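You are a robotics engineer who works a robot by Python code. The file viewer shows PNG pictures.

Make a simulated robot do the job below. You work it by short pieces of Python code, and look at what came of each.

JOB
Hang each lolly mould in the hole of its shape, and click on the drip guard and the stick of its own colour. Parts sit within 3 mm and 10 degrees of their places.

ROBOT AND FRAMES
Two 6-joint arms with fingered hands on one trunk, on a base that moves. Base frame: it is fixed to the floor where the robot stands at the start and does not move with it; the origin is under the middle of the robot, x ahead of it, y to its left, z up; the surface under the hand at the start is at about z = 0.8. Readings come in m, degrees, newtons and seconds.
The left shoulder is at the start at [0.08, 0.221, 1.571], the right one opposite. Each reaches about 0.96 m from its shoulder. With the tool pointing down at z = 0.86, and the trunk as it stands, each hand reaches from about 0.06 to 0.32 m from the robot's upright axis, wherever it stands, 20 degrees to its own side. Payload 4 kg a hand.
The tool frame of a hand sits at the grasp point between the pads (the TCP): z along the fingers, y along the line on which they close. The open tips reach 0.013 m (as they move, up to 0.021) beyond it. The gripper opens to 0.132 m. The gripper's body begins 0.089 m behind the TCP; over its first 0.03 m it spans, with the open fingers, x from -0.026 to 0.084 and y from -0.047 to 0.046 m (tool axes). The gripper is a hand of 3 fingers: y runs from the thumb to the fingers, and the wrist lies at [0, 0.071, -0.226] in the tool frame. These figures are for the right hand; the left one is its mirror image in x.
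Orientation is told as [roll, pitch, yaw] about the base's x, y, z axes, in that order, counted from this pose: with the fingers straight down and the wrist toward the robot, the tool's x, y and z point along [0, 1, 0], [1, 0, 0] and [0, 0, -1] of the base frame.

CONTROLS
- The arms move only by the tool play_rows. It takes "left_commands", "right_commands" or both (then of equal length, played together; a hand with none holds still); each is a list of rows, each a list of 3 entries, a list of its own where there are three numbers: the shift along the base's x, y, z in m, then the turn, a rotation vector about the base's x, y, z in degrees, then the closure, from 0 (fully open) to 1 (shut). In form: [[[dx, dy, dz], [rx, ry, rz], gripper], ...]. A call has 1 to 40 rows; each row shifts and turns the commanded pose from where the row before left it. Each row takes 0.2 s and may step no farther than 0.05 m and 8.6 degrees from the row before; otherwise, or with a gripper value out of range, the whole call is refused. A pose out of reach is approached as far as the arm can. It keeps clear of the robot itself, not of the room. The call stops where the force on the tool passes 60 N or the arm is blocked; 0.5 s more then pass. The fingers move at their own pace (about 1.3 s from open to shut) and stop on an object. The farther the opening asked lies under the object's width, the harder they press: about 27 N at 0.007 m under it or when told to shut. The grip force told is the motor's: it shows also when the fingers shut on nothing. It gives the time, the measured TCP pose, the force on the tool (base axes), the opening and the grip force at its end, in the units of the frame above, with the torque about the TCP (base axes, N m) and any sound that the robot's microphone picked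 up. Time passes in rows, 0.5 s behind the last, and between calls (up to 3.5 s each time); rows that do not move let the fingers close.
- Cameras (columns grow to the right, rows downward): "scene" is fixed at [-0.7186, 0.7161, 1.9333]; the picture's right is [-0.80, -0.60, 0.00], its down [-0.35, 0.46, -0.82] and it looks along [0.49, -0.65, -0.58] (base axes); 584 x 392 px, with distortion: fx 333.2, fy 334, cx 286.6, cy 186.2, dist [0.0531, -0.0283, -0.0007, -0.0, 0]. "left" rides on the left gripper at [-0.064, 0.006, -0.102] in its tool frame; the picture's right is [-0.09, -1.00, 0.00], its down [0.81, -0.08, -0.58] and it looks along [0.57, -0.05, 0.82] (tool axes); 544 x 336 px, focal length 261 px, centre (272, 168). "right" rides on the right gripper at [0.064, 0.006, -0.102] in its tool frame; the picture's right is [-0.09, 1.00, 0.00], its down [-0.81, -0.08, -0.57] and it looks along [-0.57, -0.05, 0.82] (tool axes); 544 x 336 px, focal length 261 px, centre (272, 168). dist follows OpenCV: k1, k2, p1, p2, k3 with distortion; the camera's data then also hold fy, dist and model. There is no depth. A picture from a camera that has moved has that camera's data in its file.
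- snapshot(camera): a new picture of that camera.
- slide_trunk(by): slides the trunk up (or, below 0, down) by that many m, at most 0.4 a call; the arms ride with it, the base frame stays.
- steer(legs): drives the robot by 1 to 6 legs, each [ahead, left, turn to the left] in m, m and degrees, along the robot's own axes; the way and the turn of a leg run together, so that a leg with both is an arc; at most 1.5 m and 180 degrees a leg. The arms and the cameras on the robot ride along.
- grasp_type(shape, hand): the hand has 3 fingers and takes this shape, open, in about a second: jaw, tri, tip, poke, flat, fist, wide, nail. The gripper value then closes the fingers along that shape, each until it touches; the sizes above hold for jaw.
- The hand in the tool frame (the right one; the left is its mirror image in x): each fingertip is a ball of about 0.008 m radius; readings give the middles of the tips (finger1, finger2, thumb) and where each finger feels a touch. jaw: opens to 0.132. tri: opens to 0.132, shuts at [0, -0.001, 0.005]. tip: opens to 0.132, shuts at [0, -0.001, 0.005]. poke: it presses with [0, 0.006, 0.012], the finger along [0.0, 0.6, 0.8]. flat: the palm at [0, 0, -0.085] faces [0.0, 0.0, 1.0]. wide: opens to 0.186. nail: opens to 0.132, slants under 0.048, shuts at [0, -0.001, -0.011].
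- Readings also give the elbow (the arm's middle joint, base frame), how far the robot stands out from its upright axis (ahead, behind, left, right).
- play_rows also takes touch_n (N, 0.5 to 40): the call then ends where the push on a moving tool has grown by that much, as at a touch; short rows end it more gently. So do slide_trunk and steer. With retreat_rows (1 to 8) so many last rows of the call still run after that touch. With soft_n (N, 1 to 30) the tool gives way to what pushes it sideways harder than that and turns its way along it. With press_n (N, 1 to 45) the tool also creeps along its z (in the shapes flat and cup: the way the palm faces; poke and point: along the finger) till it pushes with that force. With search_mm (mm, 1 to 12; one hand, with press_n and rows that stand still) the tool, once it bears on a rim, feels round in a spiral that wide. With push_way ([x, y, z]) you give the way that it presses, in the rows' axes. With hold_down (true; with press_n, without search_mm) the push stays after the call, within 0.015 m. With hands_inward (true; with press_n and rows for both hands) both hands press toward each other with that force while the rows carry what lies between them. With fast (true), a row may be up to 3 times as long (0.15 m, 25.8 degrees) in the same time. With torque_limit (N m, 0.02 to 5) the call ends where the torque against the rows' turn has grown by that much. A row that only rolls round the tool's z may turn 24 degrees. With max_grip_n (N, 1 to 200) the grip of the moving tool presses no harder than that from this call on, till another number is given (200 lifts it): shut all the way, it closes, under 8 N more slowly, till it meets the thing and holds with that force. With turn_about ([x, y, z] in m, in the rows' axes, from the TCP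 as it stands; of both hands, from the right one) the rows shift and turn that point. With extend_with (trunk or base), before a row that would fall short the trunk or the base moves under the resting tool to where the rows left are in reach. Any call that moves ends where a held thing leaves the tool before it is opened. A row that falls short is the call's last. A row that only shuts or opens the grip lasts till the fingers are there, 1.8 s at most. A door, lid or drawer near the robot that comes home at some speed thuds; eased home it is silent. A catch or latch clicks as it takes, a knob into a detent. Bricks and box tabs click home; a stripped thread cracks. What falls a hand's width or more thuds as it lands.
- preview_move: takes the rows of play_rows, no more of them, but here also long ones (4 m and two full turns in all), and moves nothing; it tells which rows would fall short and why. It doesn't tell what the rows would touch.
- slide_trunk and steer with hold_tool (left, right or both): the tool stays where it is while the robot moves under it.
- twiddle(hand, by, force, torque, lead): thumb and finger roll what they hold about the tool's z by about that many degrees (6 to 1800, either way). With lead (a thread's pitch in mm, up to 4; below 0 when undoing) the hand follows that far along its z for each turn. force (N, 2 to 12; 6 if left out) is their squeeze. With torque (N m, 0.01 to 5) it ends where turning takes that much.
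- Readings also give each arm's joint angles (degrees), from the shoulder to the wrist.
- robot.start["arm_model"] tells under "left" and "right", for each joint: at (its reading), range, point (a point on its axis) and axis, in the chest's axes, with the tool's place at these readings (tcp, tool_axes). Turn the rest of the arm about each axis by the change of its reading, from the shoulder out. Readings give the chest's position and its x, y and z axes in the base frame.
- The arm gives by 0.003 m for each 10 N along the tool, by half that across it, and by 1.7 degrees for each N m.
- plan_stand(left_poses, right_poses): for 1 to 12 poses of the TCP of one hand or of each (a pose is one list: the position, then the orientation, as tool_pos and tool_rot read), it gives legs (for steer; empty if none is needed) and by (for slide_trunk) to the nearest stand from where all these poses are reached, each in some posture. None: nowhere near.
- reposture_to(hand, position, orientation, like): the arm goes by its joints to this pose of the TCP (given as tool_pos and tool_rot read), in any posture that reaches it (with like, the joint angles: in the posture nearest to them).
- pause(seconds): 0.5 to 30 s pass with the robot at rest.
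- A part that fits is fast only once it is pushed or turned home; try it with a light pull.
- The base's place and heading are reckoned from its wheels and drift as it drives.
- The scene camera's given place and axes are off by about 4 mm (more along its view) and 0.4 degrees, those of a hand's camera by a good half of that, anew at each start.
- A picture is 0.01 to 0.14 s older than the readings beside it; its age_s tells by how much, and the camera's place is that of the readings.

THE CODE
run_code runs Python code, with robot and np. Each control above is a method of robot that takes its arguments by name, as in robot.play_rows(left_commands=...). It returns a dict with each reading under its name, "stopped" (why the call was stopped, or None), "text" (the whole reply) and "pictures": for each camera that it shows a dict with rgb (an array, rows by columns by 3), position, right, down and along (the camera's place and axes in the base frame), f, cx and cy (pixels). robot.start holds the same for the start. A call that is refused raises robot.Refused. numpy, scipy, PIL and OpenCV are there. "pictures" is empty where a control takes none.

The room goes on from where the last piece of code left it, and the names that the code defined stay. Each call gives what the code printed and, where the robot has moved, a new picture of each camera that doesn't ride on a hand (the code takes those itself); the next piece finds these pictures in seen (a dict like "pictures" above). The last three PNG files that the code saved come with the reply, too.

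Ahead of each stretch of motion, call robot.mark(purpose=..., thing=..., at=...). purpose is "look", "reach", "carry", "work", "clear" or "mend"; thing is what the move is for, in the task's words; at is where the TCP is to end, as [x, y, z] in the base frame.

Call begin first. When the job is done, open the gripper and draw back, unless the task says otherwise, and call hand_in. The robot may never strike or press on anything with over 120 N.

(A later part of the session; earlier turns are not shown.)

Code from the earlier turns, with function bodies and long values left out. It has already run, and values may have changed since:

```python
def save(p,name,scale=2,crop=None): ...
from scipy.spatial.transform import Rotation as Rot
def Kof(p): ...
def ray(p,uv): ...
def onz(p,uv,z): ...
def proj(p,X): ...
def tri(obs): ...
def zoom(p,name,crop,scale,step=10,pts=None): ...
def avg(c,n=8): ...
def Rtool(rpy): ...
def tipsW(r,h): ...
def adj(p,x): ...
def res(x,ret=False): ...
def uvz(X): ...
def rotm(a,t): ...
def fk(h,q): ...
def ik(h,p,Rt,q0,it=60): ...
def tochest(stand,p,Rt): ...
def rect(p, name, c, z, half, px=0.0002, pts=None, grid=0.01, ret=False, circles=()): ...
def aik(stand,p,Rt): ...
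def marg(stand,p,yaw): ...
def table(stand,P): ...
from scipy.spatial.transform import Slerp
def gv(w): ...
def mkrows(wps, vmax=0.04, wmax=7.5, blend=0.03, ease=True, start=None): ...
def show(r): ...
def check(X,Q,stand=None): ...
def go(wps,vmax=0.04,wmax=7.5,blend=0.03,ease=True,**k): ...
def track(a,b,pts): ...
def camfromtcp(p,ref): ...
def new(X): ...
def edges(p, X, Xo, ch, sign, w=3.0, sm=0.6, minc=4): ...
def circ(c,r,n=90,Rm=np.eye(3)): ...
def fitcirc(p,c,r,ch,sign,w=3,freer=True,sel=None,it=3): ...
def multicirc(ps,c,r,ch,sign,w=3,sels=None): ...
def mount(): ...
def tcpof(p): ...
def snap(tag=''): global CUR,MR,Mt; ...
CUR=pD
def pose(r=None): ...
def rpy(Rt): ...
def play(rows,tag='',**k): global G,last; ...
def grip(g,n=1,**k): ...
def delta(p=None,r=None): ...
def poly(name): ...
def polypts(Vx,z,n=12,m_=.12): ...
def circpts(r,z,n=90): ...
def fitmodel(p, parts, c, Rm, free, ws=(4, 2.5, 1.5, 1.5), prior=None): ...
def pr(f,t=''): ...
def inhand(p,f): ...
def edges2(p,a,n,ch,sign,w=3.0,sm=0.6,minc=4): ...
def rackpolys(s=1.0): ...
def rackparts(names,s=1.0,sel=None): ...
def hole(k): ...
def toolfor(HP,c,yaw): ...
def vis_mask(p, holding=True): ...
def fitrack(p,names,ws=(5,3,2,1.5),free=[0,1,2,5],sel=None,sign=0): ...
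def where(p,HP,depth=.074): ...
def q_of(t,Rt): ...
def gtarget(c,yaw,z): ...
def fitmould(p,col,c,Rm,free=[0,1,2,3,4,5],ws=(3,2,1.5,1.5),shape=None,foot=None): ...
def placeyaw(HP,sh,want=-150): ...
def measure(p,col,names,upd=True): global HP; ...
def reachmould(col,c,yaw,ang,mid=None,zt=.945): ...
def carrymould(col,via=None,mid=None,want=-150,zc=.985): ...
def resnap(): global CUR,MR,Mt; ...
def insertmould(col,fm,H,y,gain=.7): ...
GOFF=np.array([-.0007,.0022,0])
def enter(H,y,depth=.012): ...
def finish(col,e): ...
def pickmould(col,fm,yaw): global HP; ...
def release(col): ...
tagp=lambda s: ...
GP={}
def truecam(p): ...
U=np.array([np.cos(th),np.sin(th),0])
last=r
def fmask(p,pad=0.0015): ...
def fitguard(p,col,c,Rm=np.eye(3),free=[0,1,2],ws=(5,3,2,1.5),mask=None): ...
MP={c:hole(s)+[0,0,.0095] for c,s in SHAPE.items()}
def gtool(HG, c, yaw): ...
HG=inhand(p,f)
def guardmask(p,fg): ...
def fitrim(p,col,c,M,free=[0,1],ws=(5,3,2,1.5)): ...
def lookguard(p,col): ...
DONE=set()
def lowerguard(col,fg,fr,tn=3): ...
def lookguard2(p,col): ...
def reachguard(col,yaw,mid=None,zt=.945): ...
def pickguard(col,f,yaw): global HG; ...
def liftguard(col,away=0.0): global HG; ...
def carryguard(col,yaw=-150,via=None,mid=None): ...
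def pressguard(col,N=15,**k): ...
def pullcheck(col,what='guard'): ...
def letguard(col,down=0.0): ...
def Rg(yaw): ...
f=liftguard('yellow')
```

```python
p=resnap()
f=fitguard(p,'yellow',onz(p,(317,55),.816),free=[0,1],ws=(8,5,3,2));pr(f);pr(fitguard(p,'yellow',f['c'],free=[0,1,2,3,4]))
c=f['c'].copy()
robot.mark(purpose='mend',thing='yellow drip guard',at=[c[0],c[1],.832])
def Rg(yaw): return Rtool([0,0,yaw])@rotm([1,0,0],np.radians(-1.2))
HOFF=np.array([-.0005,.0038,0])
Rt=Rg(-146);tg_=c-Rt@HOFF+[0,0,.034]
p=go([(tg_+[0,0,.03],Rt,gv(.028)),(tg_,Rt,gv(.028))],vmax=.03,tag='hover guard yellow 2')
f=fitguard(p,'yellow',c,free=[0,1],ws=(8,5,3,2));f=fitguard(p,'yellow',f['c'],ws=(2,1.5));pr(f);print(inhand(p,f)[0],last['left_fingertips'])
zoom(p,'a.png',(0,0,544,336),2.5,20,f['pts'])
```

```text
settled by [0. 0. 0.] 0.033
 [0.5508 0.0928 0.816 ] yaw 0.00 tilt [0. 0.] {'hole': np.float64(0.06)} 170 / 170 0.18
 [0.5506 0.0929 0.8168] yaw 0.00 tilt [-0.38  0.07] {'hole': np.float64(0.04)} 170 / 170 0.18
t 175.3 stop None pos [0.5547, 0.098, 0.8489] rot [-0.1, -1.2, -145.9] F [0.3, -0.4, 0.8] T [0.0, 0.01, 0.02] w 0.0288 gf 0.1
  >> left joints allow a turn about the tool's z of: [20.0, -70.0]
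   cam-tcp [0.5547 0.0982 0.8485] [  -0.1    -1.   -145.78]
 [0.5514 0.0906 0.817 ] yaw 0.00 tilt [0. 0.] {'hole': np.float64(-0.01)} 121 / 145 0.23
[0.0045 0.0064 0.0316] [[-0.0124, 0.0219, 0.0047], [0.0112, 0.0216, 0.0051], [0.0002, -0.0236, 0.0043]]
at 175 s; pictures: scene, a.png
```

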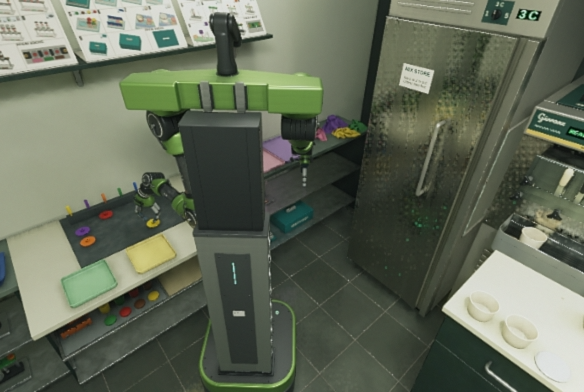

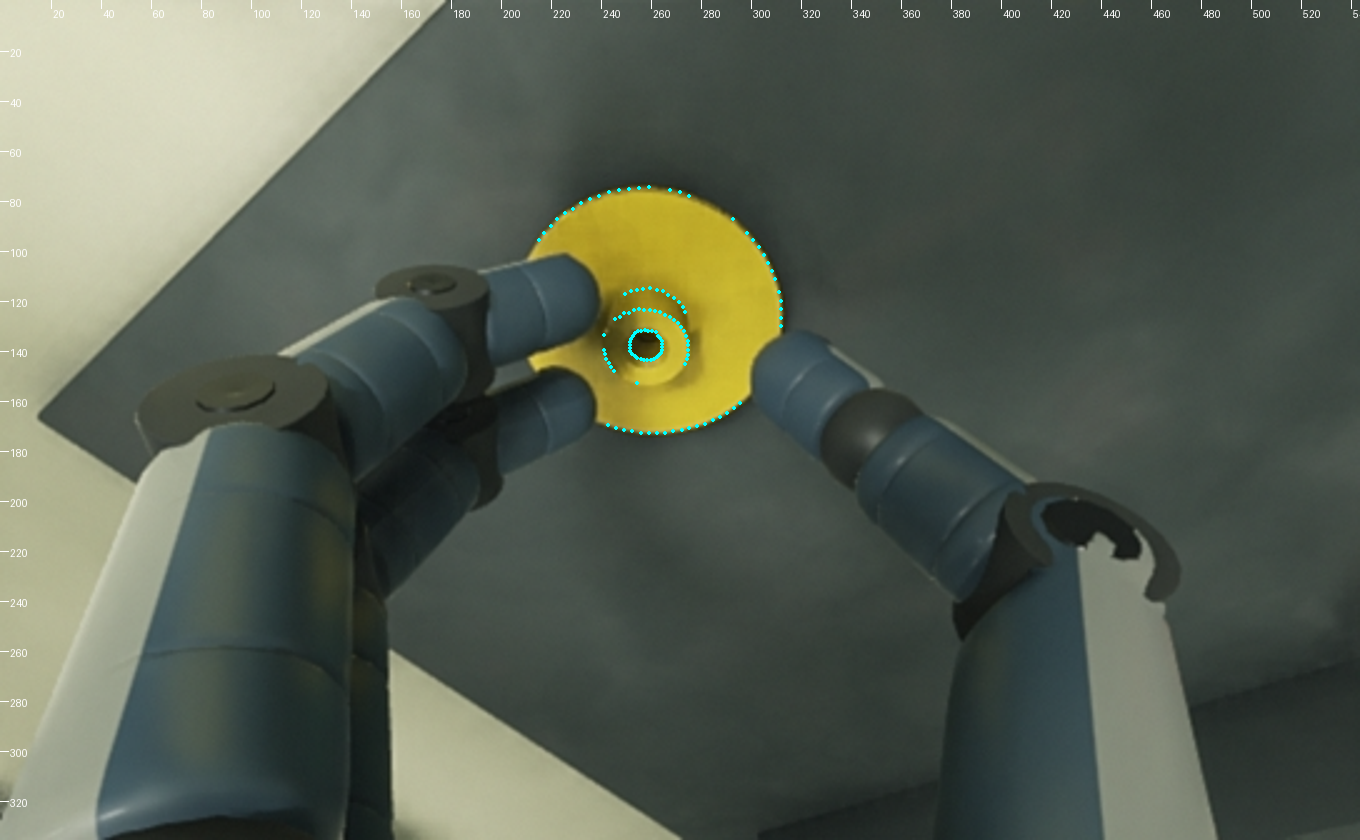

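```python
def nearguard(col,f,yaw):
    Rt=Rg(yaw);tg_=f['c']-Rt@np.r_[.0003,.0038,.0185]
    p=go([(tg_+[0,0,.007],Rt,gv(.028)),(tg_,Rt,gv(.028))],vmax=.005,blend=.001,ease=False,touch_n=2,tag='near guard '+col)
    f=fitguard(p,col,f['c'],ws=(6,4,2,1.5));pr(f);print('in hand',inhand(p,f)[0],last.get('left_touch'));return f
f=nearguard('yellow',f,-146)
zoom(CUR,'b.png',(150,30,390,210),5.5,20,f['pts'])
```

```text
t 176.7 stop None pos [0.5558, 0.0918, 0.8371] rot [0.0, -1.2, -145.8] F [-0.2, -0.5, 0.0] T [0.03, -0.01, 0.03] w 0.0288 gf 0.0
  >> left joints allow a turn about the tool's z of: [20.0, -70.0]
   cam-tcp [0.5561 0.0914 0.8358] [  -0.05   -1.04 -145.81]
 [0.5522 0.0896 0.8162] yaw 0.00 tilt [0. 0.] {'hole': np.float64(0.05)} 115 / 141 0.25
in hand [-0.0006  0.0039  0.0196] None
at 177 s; pictures: scene, b.png
```

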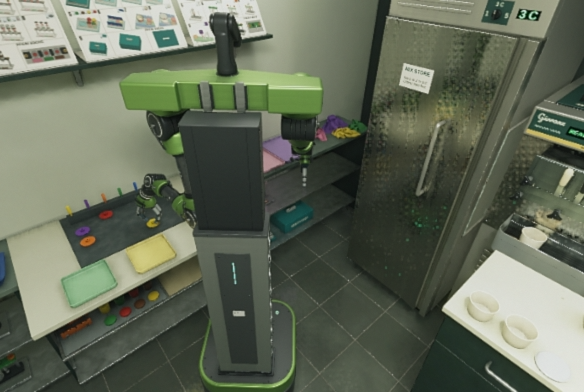

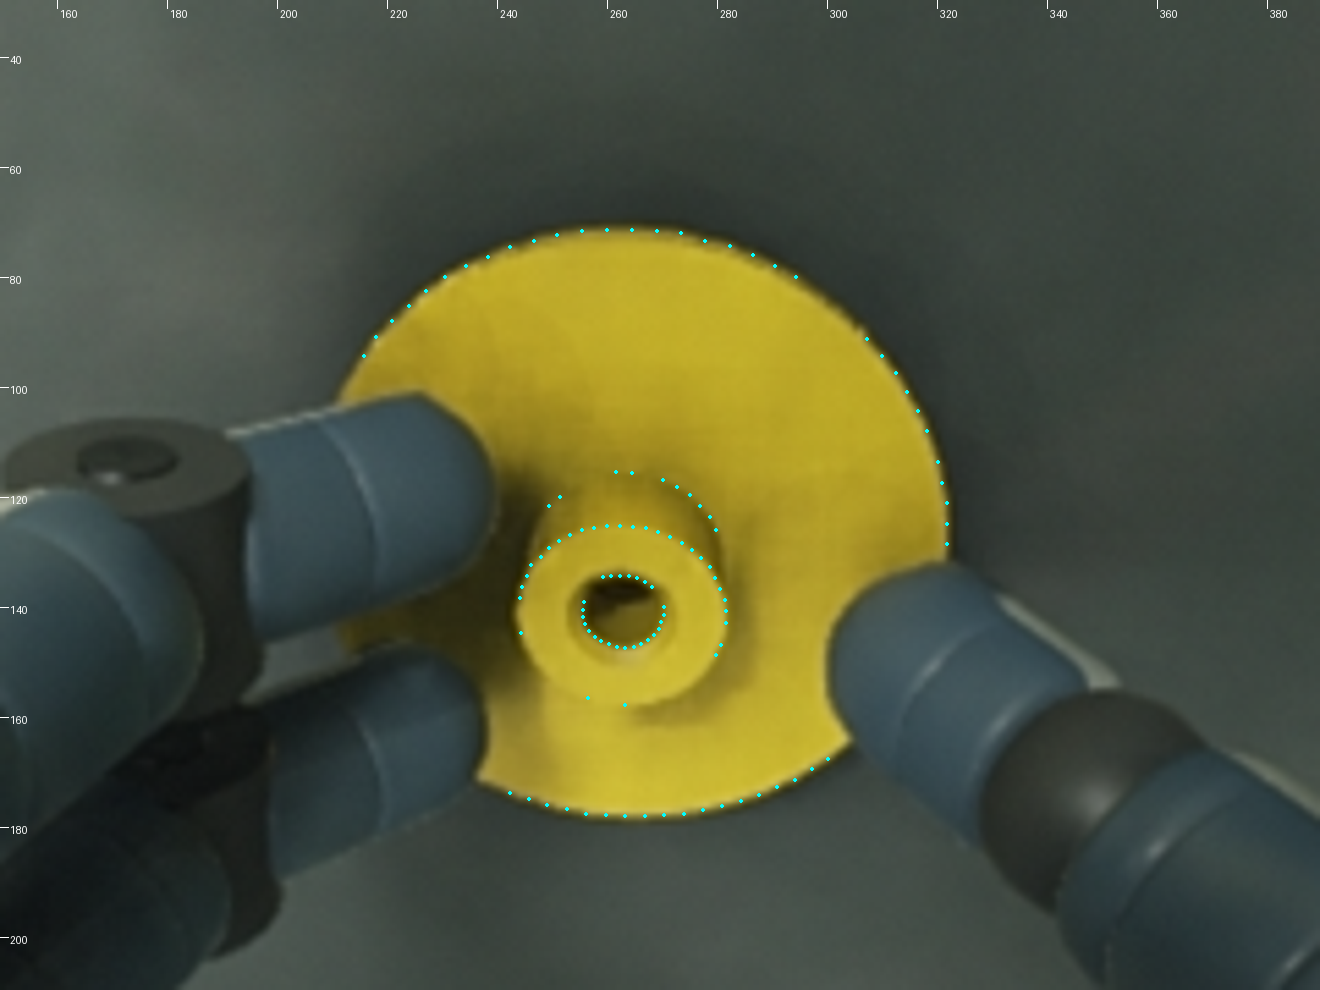

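```python
GW=gv(.009)
def closeguard(col,f):
    global HG
    t,Rt=pose();e=inhand(CUR,f)[0];d=Rt@np.r_[(e-HOFF)[:2]*.8,0];d[2]=0
    if np.linalg.norm(d)<.0005:d*=0
    p=play([[(d+[0,0,-.002]).tolist(),[0,0,0],gv(.020)]]+[[[0,0,-.0015],[0,0,0],gv(.020)]]*4,touch_n=2,tag='on guard '+col)
    f=fitguard(p,col,f['c'],ws=(4,2,1.5));print('in hand',inhand(p,f)[0],last.get('left_touch'),last['left_fingertips'])
    p=play([[[0,0,-.0006],[0,0,0],gv(.015)],[[0,0,-.0006],[0,0,0],GW],[[0,0,0],[0,0,0],GW],[[0,0,0],[0,0,0],GW]],max_grip_n=9,tag='grip guard '+col)
    t,Rt=pose();f=fitguard(p,col,t+Rt@np.r_[-.0007,.0038,.015]);pr(f);HG=inhand(p,f);print('in hand',HG[0],last['left_fingertips'],last.get('left_touch'))
    pr(fitguard(p,col,f['c'],free=[0,1,2,3,4]))
    zoom(p,'b.png',(150,30,390,210),5.5,20,f['pts']);return f
f=closeguard('yellow',f)
```

```text
t 178.3 stop stopped in row 5 (left hand): the force on the tool changed by as much as was asked; the commanded pose now lies on the row's line, as far along as the tool got pos [0.5553, 0.0913, 0.8332] rot [0.0, -1.0, -145.9] F [-0.9, -1.4, 2.7] T [0.03, -0.03, -0.02] w 0.0199 gf 0.1
  >> left joints allow a turn about the tool's z of: [20.0, -70.0] | stopped in row 5 (left hand): the force on the tool changed by as much as was asked; the commanded pose now lies on the row's line, as far along as the tool got
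   cam-tcp [0.5544 0.0918 0.8323] [  -0.11   -1.   -145.89]
in hand [-0.0004  0.0005  0.0151] [None, None, [-0.0001, -0.0196, 0.0139]] [[-0.0121, 0.0182, 0.0047], [0.0112, 0.0174, 0.0046], [-0.0008, -0.018, 0.004]]
t 180.3 stop None pos [0.5557, 0.0919, 0.8306] rot [-0.1, -1.1, -145.7] F [-0.5, 0.4, 0.8] T [0.0, 0.0, -0.01] w 0.0129 gf 8.8
  >> left joints allow a turn about the tool's z of: [20.0, -70.0]
   cam-tcp [0.5565 0.0918 0.8305] [  -0.06   -1.02 -145.82]
 [0.5531 0.0903 0.8166] yaw 0.00 tilt [0. 0.] {'hole': np.float64(0.12)} 82 / 91 0.22
in hand [-0.0007  0.0034  0.014 ] [[-0.0123, 0.0117, 0.0039], [0.0118, 0.0117, 0.004], [-0.0001, -0.0119, 0.0015]] [[-0.007, 0.0068, 0.0041], [0.0072, 0.0077, 0.0047], [-0.0001, -0.0061, 0.0025]]
 [0.5531 0.0903 0.8167] yaw 0.00 tilt [0.22 0.11] {'hole': np.float64(0.1)} 82 / 92 0.21
at 180 s; pictures: scene, b.png
```

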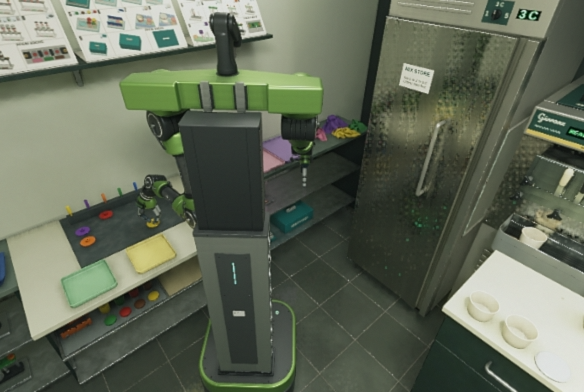

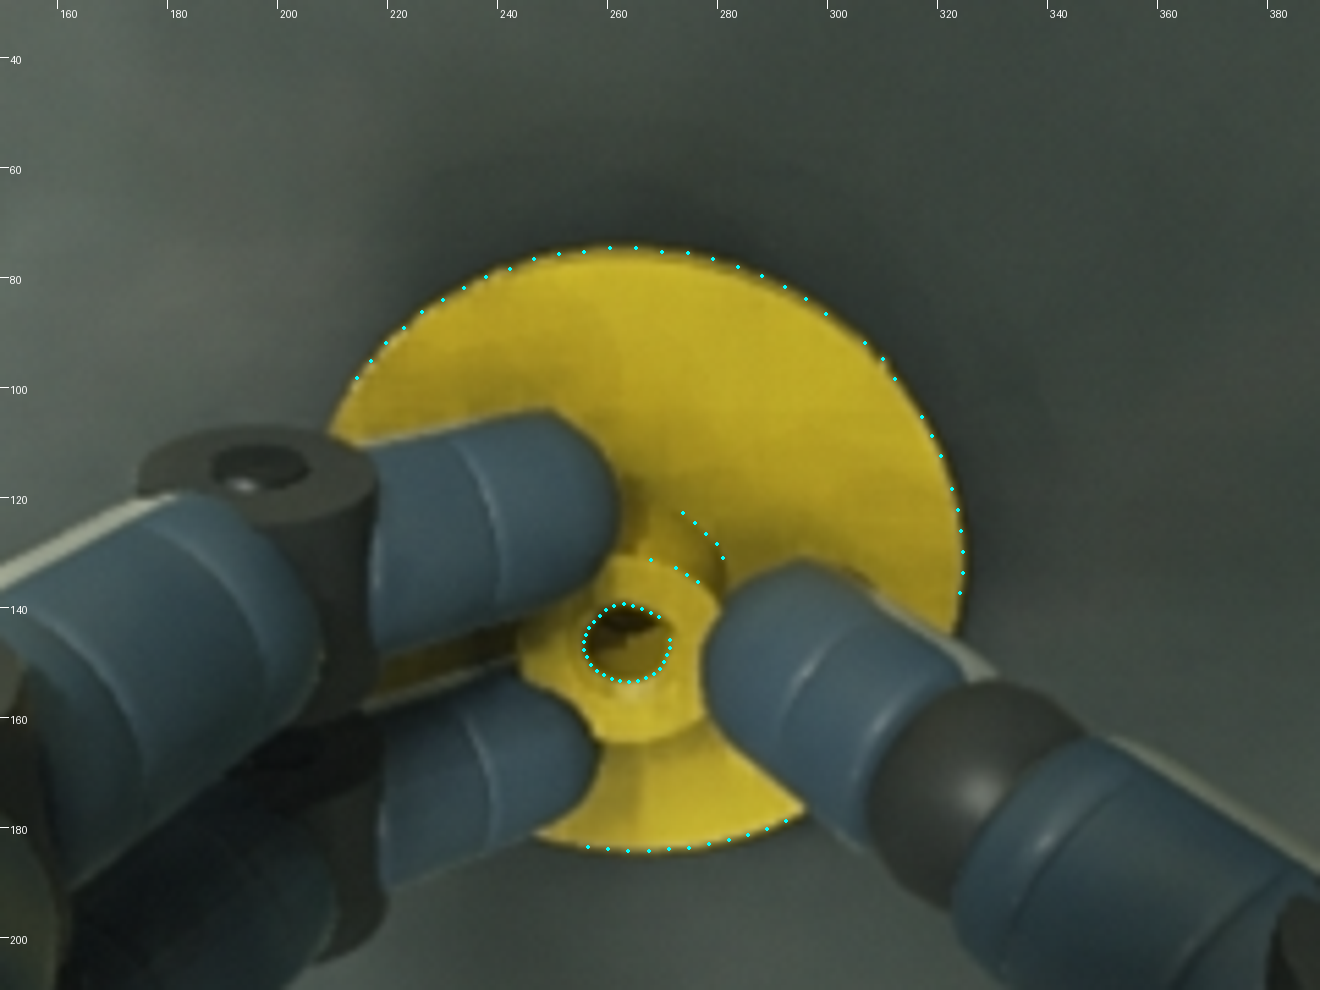

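```python
def liftguard(col,away=0.0):
    global HG
    robot.mark(purpose='carry',thing=col+' drip guard',at=[*MP[col][:2],.916])
    t,Rt=pose()
    p=go([(t-U*away*.4+[0,0,.005],None,GW),(t-U*away+[0,0,.02],None,GW)],vmax=.008,blend=.003,tag='lift guard '+col)
    t,Rt=pose();f=fitguard(p,col,t+Rt@HG[0],Rt@HG[1],free=[0,1,2,3,4]);pr(f);f0=fitguard(p,col,f['c'],Rt@HG[1]);pr(f0);print('in hand',inhand(p,f)[0],last['left_fingertips'],last.get('left_touch'))
    zoom(p,'b.png',(150,30,390,210),5.5,20,f['pts'])
    tips=np.array(last['left_fingertips'])
    assert not last['stopped'] and f['c'][2]>.828 and all(x is not None for x in last['left_touch']) and np.abs(f['tilt']).max()<4 and abs(tips[0,1]-tips[1,1])<.003
    Rm=Slerp([0,1],Rot.from_matrix([f0['R'],f['R']]))(.6).as_matrix();HG=inhand(p,dict(c=f['c']*.6+f0['c']*.4,R=Rm));return f
def carryguard(col,yaw=-150,via=None,mid=None):
    tp,Rt=gtool(HG,MP[col]+[0,0,.033],yaw);t,Ra=pose();print(rpy(Rt))
    Rv=lambda y:gtool(HG,[0,0,0],y)[1]
    wps=[((t[0],t[1],.93),Rv(via) if via else None,GW)]+([(mid[0],Rv(mid[1]),GW)] if mid else [])+[(tp+[0,0,.016],Rt,GW),(tp,Rt,GW)]
    rows,X,Q=mkrows(wps,blend=.02);print('margin',check(X,Q),len(rows))
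    p=go(wps,blend=.02,tag='guard over '+col);assert not last['stopped']
    print(last['left_fingertips'])
    return lookguard(p,col)
f=liftguard('yellow')
```

```text
t 181.7 stop None pos [0.5549, 0.0921, 0.851] rot [-0.2, -1.1, -145.7] F [-0.2, 0.4, -1.1] T [-0.02, 0.02, -0.01] w 0.0128 gf 8.4
  >> left joints allow a turn about the tool's z of: [20.0, -70.0]
   cam-tcp [0.5555 0.0921 0.8504] [  -0.09   -1.09 -145.87]
 [0.5519 0.0908 0.8363] yaw -0.05 tilt [ 1.28 -0.31] {'hole': np.float64(0.05)} 87 / 95 0.22
 [0.552  0.0907 0.836 ] yaw -0.06 tilt [0.08 0.02] {'hole': np.float64(0.11)} 75 / 93 0.24
in hand [-0.0009  0.0035  0.0141] [[-0.0123, 0.0117, 0.0039], [0.0118, 0.0117, 0.004], [-0.0004, -0.0122, 0.0028]] [[-0.0069, 0.0073, 0.0046], [0.0067, 0.0081, 0.0043], [-0.0002, -0.0064, 0.0024]]
at 182 s; pictures: scene, b.png
```

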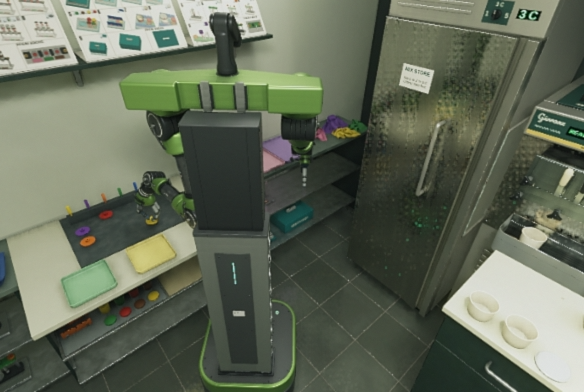

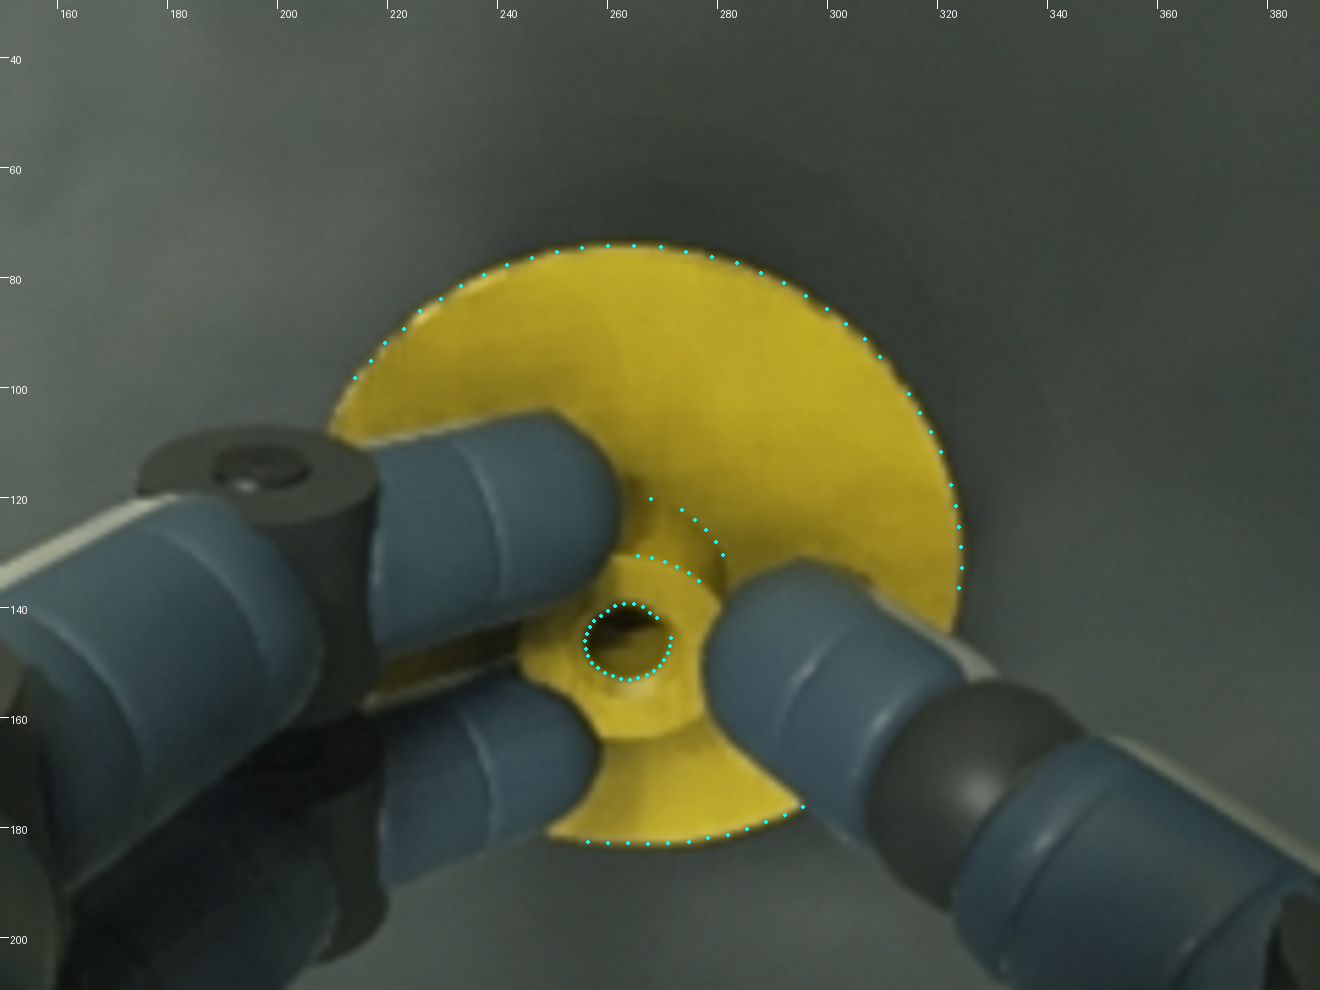

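```python
fg,fr=carryguard('yellow',yaw=-158,mid=((.55,-.12,.948),-158))
```

```text
[   0.5032   -0.5301 -158.0023]
margin 11.606966644824652 17
t 185.9 stop None pos [0.4988, -0.4098, 0.9457] rot [0.6, -0.9, -158.2] F [0.0, -0.2, -0.2] T [-0.01, 0.02, -0.01] w 0.0127 gf 9.4
  >> left joints allow a turn about the tool's z of: [70.0, -30.0]
   cam-tcp [ 0.4976 -0.4103  0.9459] [   0.69   -0.9  -158.15]
[[-0.0123, 0.0117, 0.0039], [0.0118, 0.0117, 0.004], [0.0002, -0.0123, 0.0014]]
guard [ 0.4941 -0.4114  0.931 ] yaw -12.30 tilt [-0.92  1.6 ] {'hole': np.float64(-0.34)} 59 / 75 0.17
   in hand [-0.0005  0.0034  0.0149] [-0.0008  0.0034  0.0143]
rim [ 0.4945 -0.4118  0.8981] yaw 0.00 tilt [0. 0.] {} 93 / 106 0.23
   guard-rim [-0.4  0.4 32.9] rim-nominal [-0.8 -0.1  0. ]
    purple [-0.3 -0.1  0. ] 121 132
    orange [-1.5  2.   0. ] 92 103
at 186 s; pictures: scene, a.png
```

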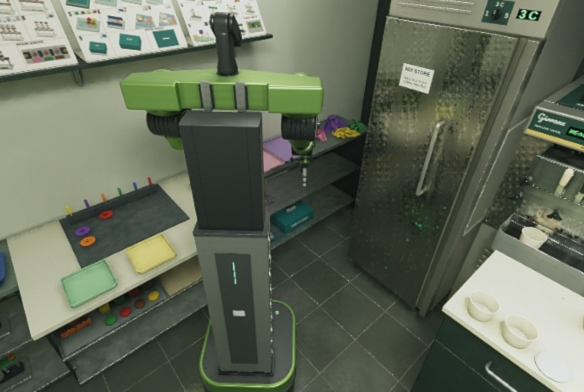

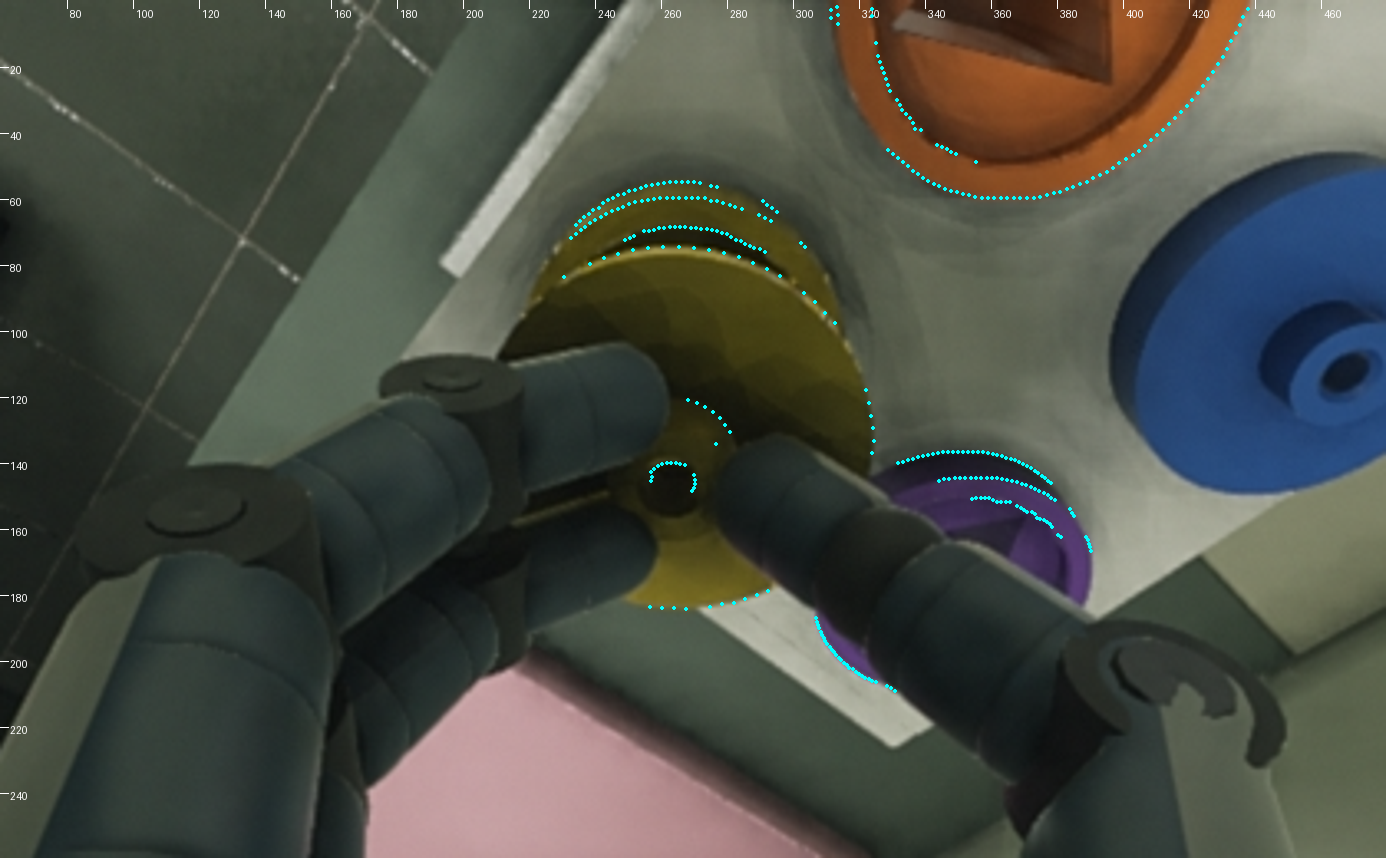

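```python
def lowerguard(col,fg,fr,tn=3):
    t,Rt=pose();gc=(fg['c']+t+Rt@HG[0])/2;e=fr['c']-gc;print('corr',e*1000);dz=e[2];e[2]=0
    return go([(t+e+[0,0,dz+.016],None,GW),(t+e+[0,0,dz-.003],None,GW)],vmax=.004,blend=.001,ease=False,touch_n=tn,tag='guard touch '+col)
def pressguard(col,N=15,**k):
    robot.mark(purpose='work',thing=col+' drip guard',at=[*pose()[0][:2],.915])
    p=play([[[0,0,0],[0,0,0],GW]]*6,press_n=N,push_way=[0,0,-1],tag='press guard '+col,**k)
    print(last.get('left_mean force'));return p
def pullcheck(col,what='guard',g=None,up=.011):
    pP=CUR;p=play([[[0,0,up/3],[0,0,0],GW if g is None else g]]*3,tag='pull '+what+' '+col);print('rose',(tcpof(p)[0]-tcpof(pP)[0])*1000)
    ims=[(255*(q['rgb'][45:200,185:345]/255.)**.65).astype(np.uint8) for q in (pP,p)]
    save(np.hstack(ims),'b.png',4.4);return p
def seatguard(col,fg,fr):
    p=lowerguard(col,fg,fr);lookguard2(p,col)
    assert last['stopped'] and pose()[0][2]<.9215
    p=pressguard(col);lookguard2(p,col)
    assert 'snap' in last['text']
    return pullcheck(col)
p=seatguard('yellow',fg,fr)
```

```text
corr [  0.4985  -0.5628 -33.2224]
t 188.2 stop stopped in row 9 (left hand): the force on the tool changed by as much as was asked; the commanded pose now lies on the row's line, as far along as the tool got pos [0.4987, -0.4133, 0.9187] rot [0.6, -0.9, -158.2] F [0.2, 0.9, 0.6] T [0.02, -0.01, 0.0] w 0.0129 gf 9.2
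  >> left joints allow a turn about the tool's z of: [70.0, -30.0] | stopped in row 9 (left hand): the force on the tool changed by as much as was asked; the commanded pose now lies on the row's line, as far along as the tool got
   cam-tcp [ 0.4989 -0.4115  0.9192] [   0.62   -0.91 -158.27]
guard [ 0.4954 -0.4122  0.9042] yaw -12.44 tilt [0.31 0.25] {'hole': np.float64(-0.33)} 52 / 70 0.22
   in hand [-0.0008  0.0033  0.015 ] touch [[-0.0073, 0.008, 0.004], [0.0068, 0.008, 0.0043], [-0.0006, -0.0052, 0.0026]]
    purple [1.5 1.1 0. ] 91 96
    orange [0.6 3.6 0. ] 83 107
    yellow [ 0.3 -0.2  0. ] 31 37
   guard-nominal [ 0.1 -0.5  6.1]
t 189.8 stop None pos [0.4996, -0.4128, 0.9144] rot [0.6, -0.9, -158.1] F [-0.4, 5.1, 16.3] T [0.13, 0.08, 0.03] w 0.014 gf 9.4
  >> left joints allow a turn about the tool's z of: [70.0, -40.0] | heard: snap
   cam-tcp [ 0.4978 -0.4119  0.9141] [   0.65   -0.8  -158.19]
[-0.61, 3.34, 11.7]
guard [ 0.4943 -0.4125  0.9001] yaw -12.36 tilt [0.19 0.24] {'hole': np.float64(0.55)} 40 / 55 0.22
   in hand [-0.0008  0.0033  0.0141] touch [[-0.0114, 0.0082, 0.0098], [0.0071, 0.0082, 0.0059], [-0.001, -0.0081, 0.006]]
    purple [-0.9  1.4  0. ] 75 82
    orange [-1.3  2.6  0. ] 73 108
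    yellow [-0.9 -0.7  0. ] 36 38
   guard-nominal [-1.1 -0.8  2. ]
t 190.8 stop None pos [0.4988, -0.4116, 0.9192] rot [0.6, -0.9, -158.2] F [-0.5, 0.0, 0.4] T [0.02, -0.01, 0.01] w 0.0134 gf 8.3
  >> left joints allow a turn about the tool's z of: [70.0, -30.0]
   cam-tcp [ 0.4992 -0.4121  0.9202] [   0.62   -0.79 -158.32]
rose [ 1.3631 -0.3057  6.066 ]
at 191 s; pictures: scene, a.png, b.png
```

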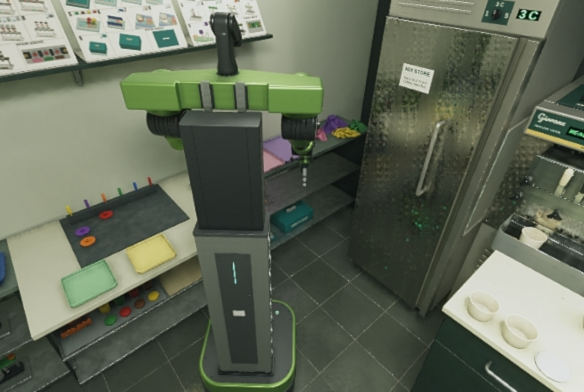

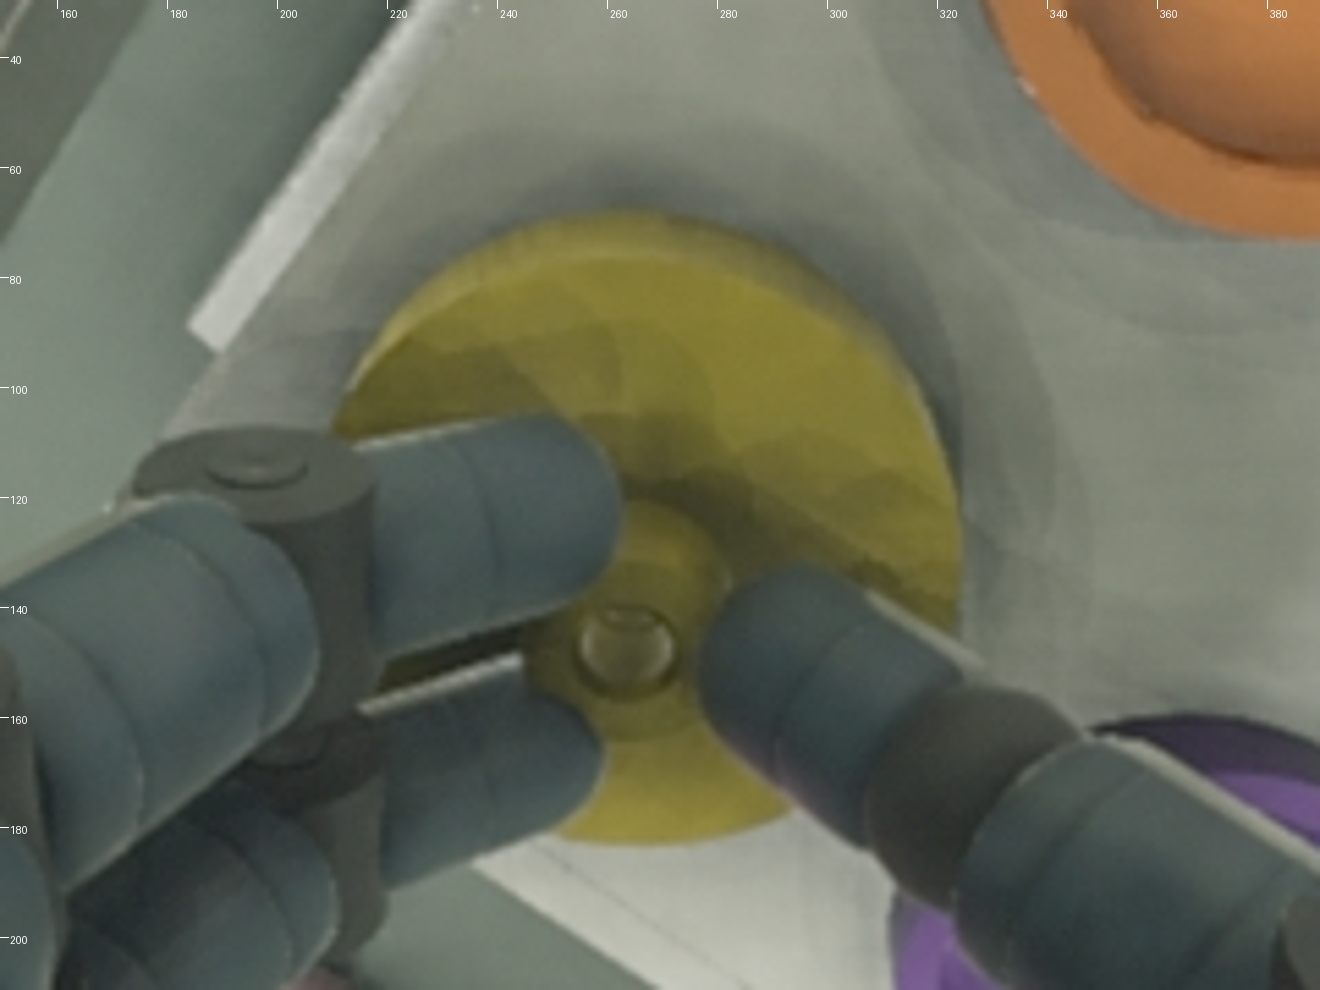

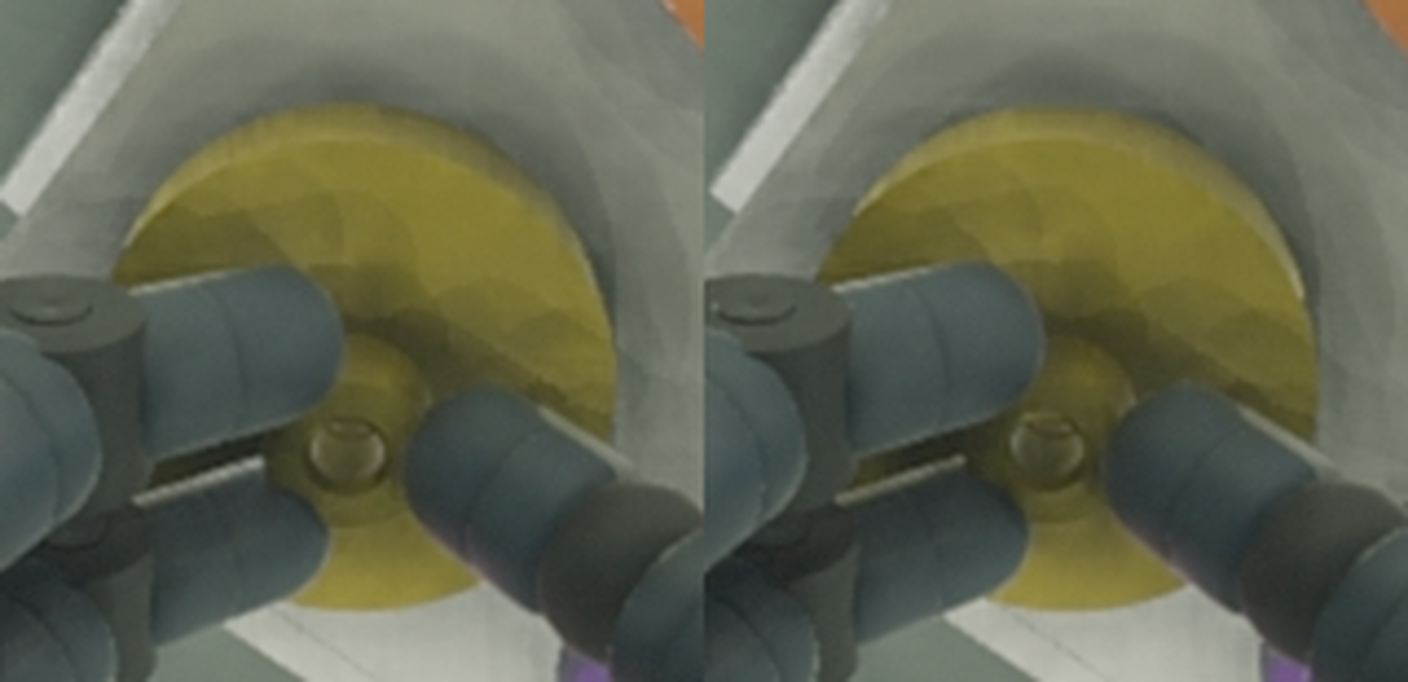

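```python
def letguard(col,down=0.0):
    t=pose()[0];robot.mark(purpose='clear',thing=col+' drip guard',at=[t[0],t[1],.945])
    rows=([[[0,0,-down],[0,0,0],GW]] if down else [])+[[[0,0,.0005],[0,0,0],gv(.02)],[[0,0,.002],[0,0,0],gv(.028)]]
    p=play(rows,tag='released guard '+col);DONE.add(col);print(last.get('left_touch'))
    q=dict(p);q['rgb']=(255*(p['rgb']/255.)**.65).astype(np.uint8);zoom(q,'b.png',(150,30,390,210),5.5,20);return p
def reachguard(col,yaw,mid=None,zt=.95,above=.045):
    c=np.r_[GP[col][:2],.816]+Rtool([0,0,yaw])@GOFF
    robot.mark(purpose='reach',thing=col+' drip guard',at=[c[0],c[1],.83])
    t=pose()[0];Rt=Rg(yaw);tg_=c-Rt@HOFF+[0,0,.036]
    wps=[((t[0],t[1],zt),None,gv(.028))]+([(mid[0],Rg(mid[1]),gv(.028))] if mid else [])+[(tg_+[0,0,above],Rt,gv(.028)),(tg_,Rt,gv(.028))]
    rows,X,Q=mkrows(wps);print('margin',check(X,Q),len(rows))
    p=go(wps,tag='hover guard '+col);assert not last['stopped']
    f=fitguard(p,col,c,free=[0,1],ws=(10,6,3,2,1.5));f=fitguard(p,col,f['c'],ws=(2,1.5));pr(f);print(inhand(p,f)[0])
    zoom(p,'a.png',(0,0,544,336),2.5,20,f['pts']);return f
p=letguard('yellow',.004)
f=reachguard('red',-109,mid=((.68,-.02,.952),-128),above=.09)
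```

```text
t 192.6 stop None pos [0.498, -0.411, 0.9196] rot [0.6, -0.9, -158.2] F [0.6, 0.5, -0.4] T [0.0, -0.03, 0.0] w 0.0275 gf 0.0
  >> left joints allow a turn about the tool's z of: [70.0, -40.0]
   cam-tcp [ 0.4974 -0.4134  0.9195] [   0.72   -0.77 -158.17]
None
margin 10.293131183706365 22
t 198.1 stop None pos [0.798, 0.1907, 0.8516] rot [0.1, -1.0, -109.3] F [0.9, 0.3, 0.3] T [0.0, 0.01, 0.01] w 0.0271 gf 0.0
  >> left joints allow a turn about the tool's z of: [50.0, -80.0]
   cam-tcp [0.8005 0.19   0.8501] [   0.07   -0.96 -109.3 ]
 [0.7961 0.1849 0.8156] yaw 0.00 tilt [0. 0.] {'hole': np.float64(0.43)} 92 / 134 0.24
[-0.0024  0.0057  0.0346]
at 198 s; pictures: scene, b.png, a.png
```

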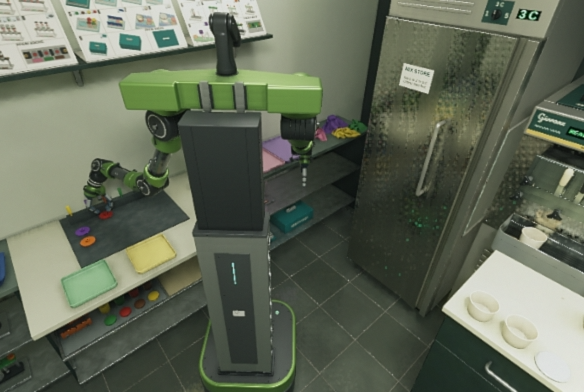

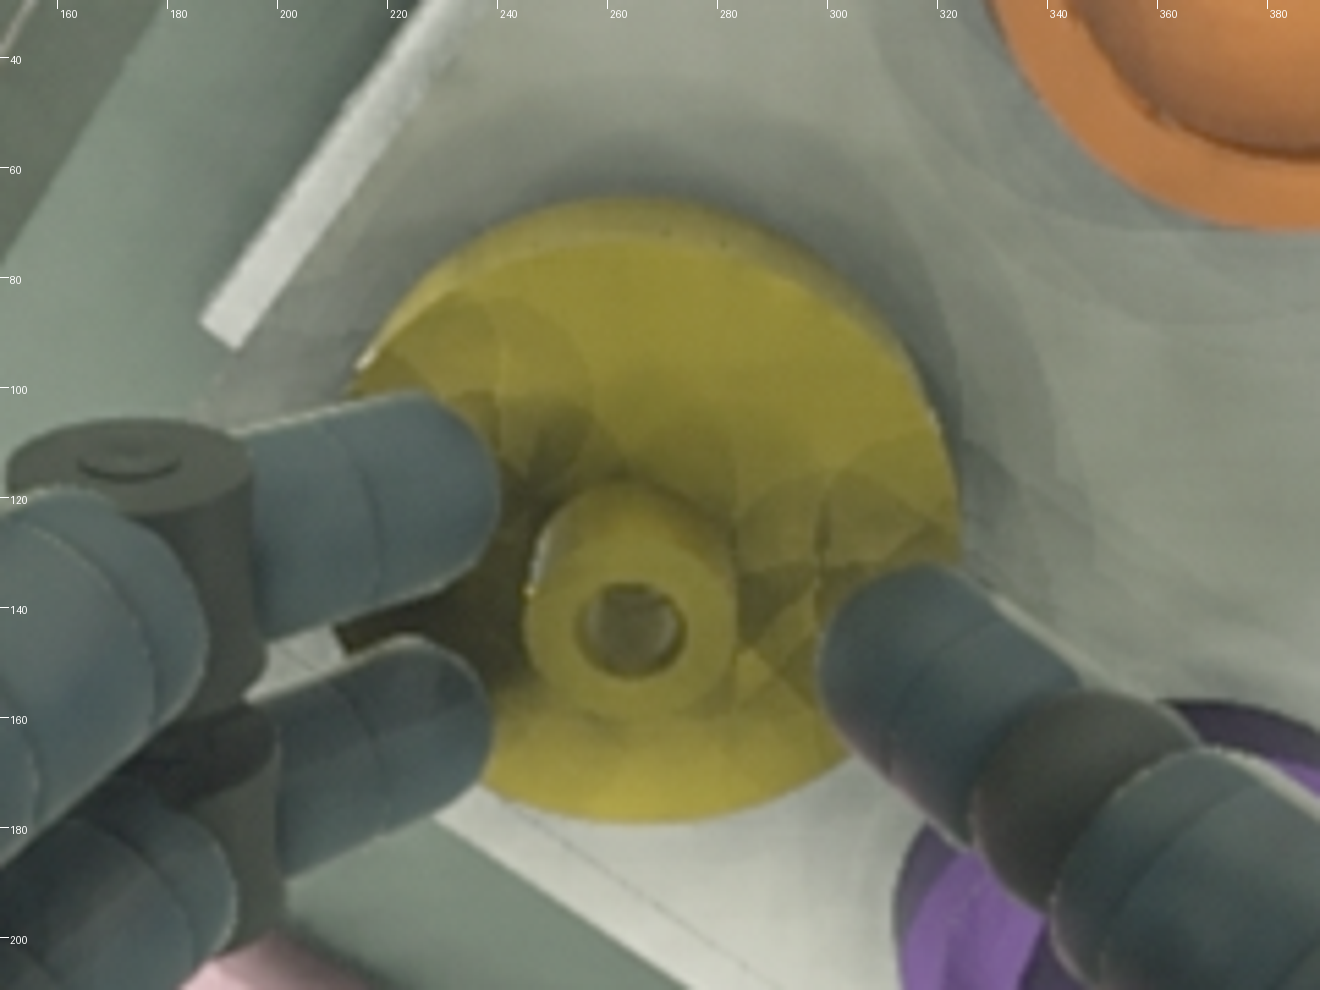

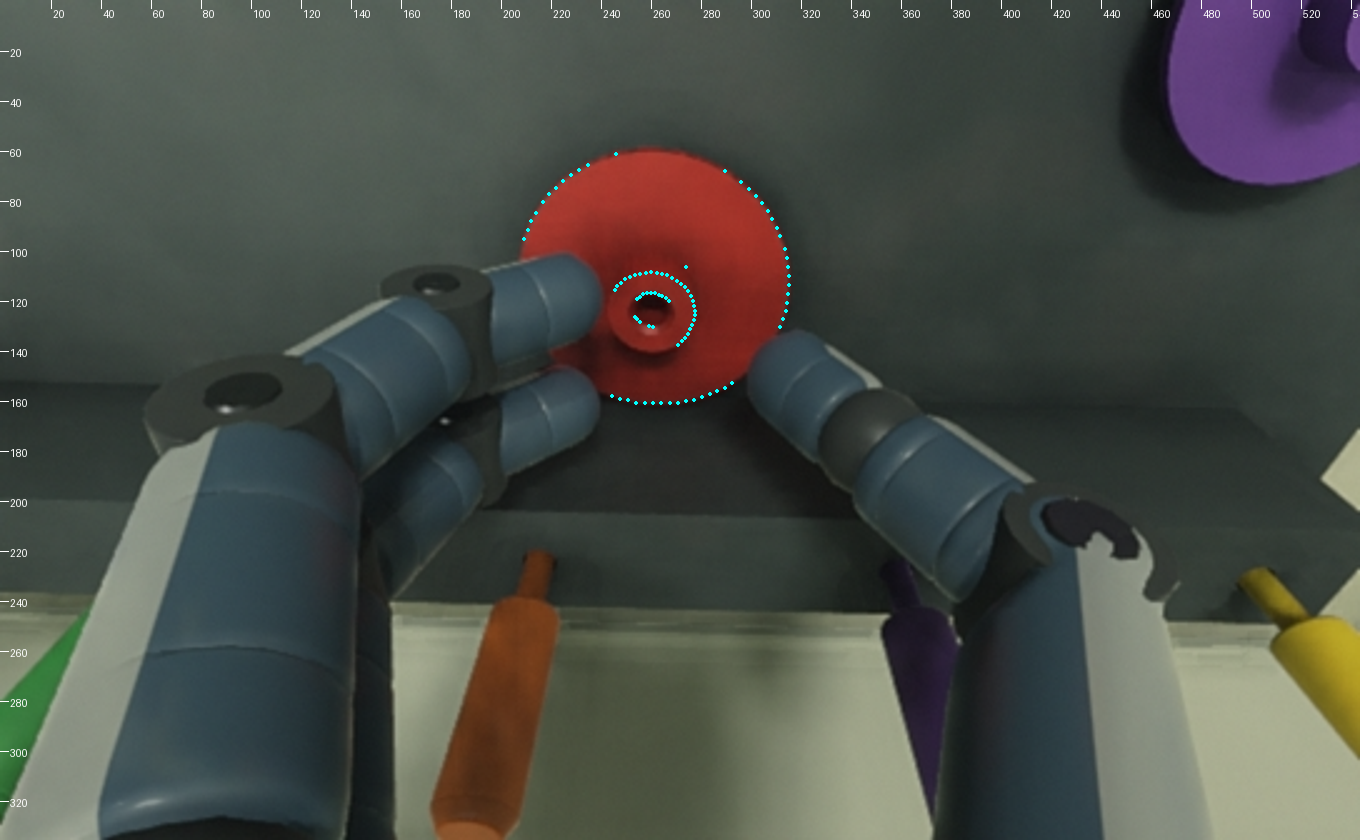

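```python
f=nearguard('red',f,-109)
assert np.abs((inhand(CUR,f)[0]-HOFF)[:2]).max()<.003
f=closeguard('red',f)
```

```text
t 199.5 stop None pos [0.794, 0.1883, 0.8354] rot [-0.1, -1.0, -108.6] F [0.3, 0.2, -0.1] T [0.02, 0.01, -0.01] w 0.0271 gf 0.0
  >> left joints allow a turn about the tool's z of: [50.0, -70.0]
   cam-tcp [0.7961 0.1874 0.8346] [   0.02   -1.01 -108.69]
 [0.7959 0.1842 0.8166] yaw 0.00 tilt [0. 0.] {'hole': np.float64(0.14)} 91 / 129 0.24
in hand [0.0008 0.0027 0.018 ] None
t 201.0 stop stopped in row 5 (left hand): the force on the tool changed by as much as was asked; the commanded pose now lies on the row's line, as far along as the tool got pos [0.7967, 0.1889, 0.8334] rot [0.0, -0.9, -108.6] F [0.1, -0.3, 3.2] T [0.06, 0.0, -0.01] w 0.0193 gf 0.1
  >> left joints allow a turn about the tool's z of: [50.0, -60.0] | stopped in row 5 (left hand): the force on the tool changed by as much as was asked; the commanded pose now lies on the row's line, as far along as the tool got
   cam-tcp [0.7958 0.1882 0.8331] [  -0.02   -0.87 -108.7 ]
in hand [-0.0006  0.0006  0.016 ] [None, None, [-0.0005, -0.0199, 0.0149]] [[-0.0121, 0.0196, 0.0057], [0.012, 0.0186, 0.0058], [-0.0007, -0.0187, 0.0035]]
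t 203.3 stop None pos [0.7966, 0.1892, 0.831] rot [0.0, -1.0, -108.7] F [-0.2, 0.2, 2.9] T [0.0, -0.01, -0.01] w 0.0122 gf 9.4
  >> left joints allow a turn about the tool's z of: [50.0, -60.0]
   cam-tcp [0.7975 0.1896 0.8315] [   0.11   -1.05 -108.75]
 [0.7956 0.1862 0.817 ] yaw 0.00 tilt [0. 0.] {'hole': np.float64(0.2)} 70 / 83 0.24
in hand [-0.0008  0.0036  0.0146] [[-0.0121, 0.0119, 0.0032], [0.0124, 0.0129, 0.0049], [0.0001, -0.0126, 0.0031]] [[-0.0065, 0.0089, 0.0045], [0.0078, 0.0092, 0.0057], [-0.003, -0.0078, 0.0049]]
 [0.7956 0.1862 0.8169] yaw -0.00 tilt [-0.19 -0.41] {'hole': np.float64(0.22)} 70 / 83 0.25
at 203 s; pictures: scene, b.png
```

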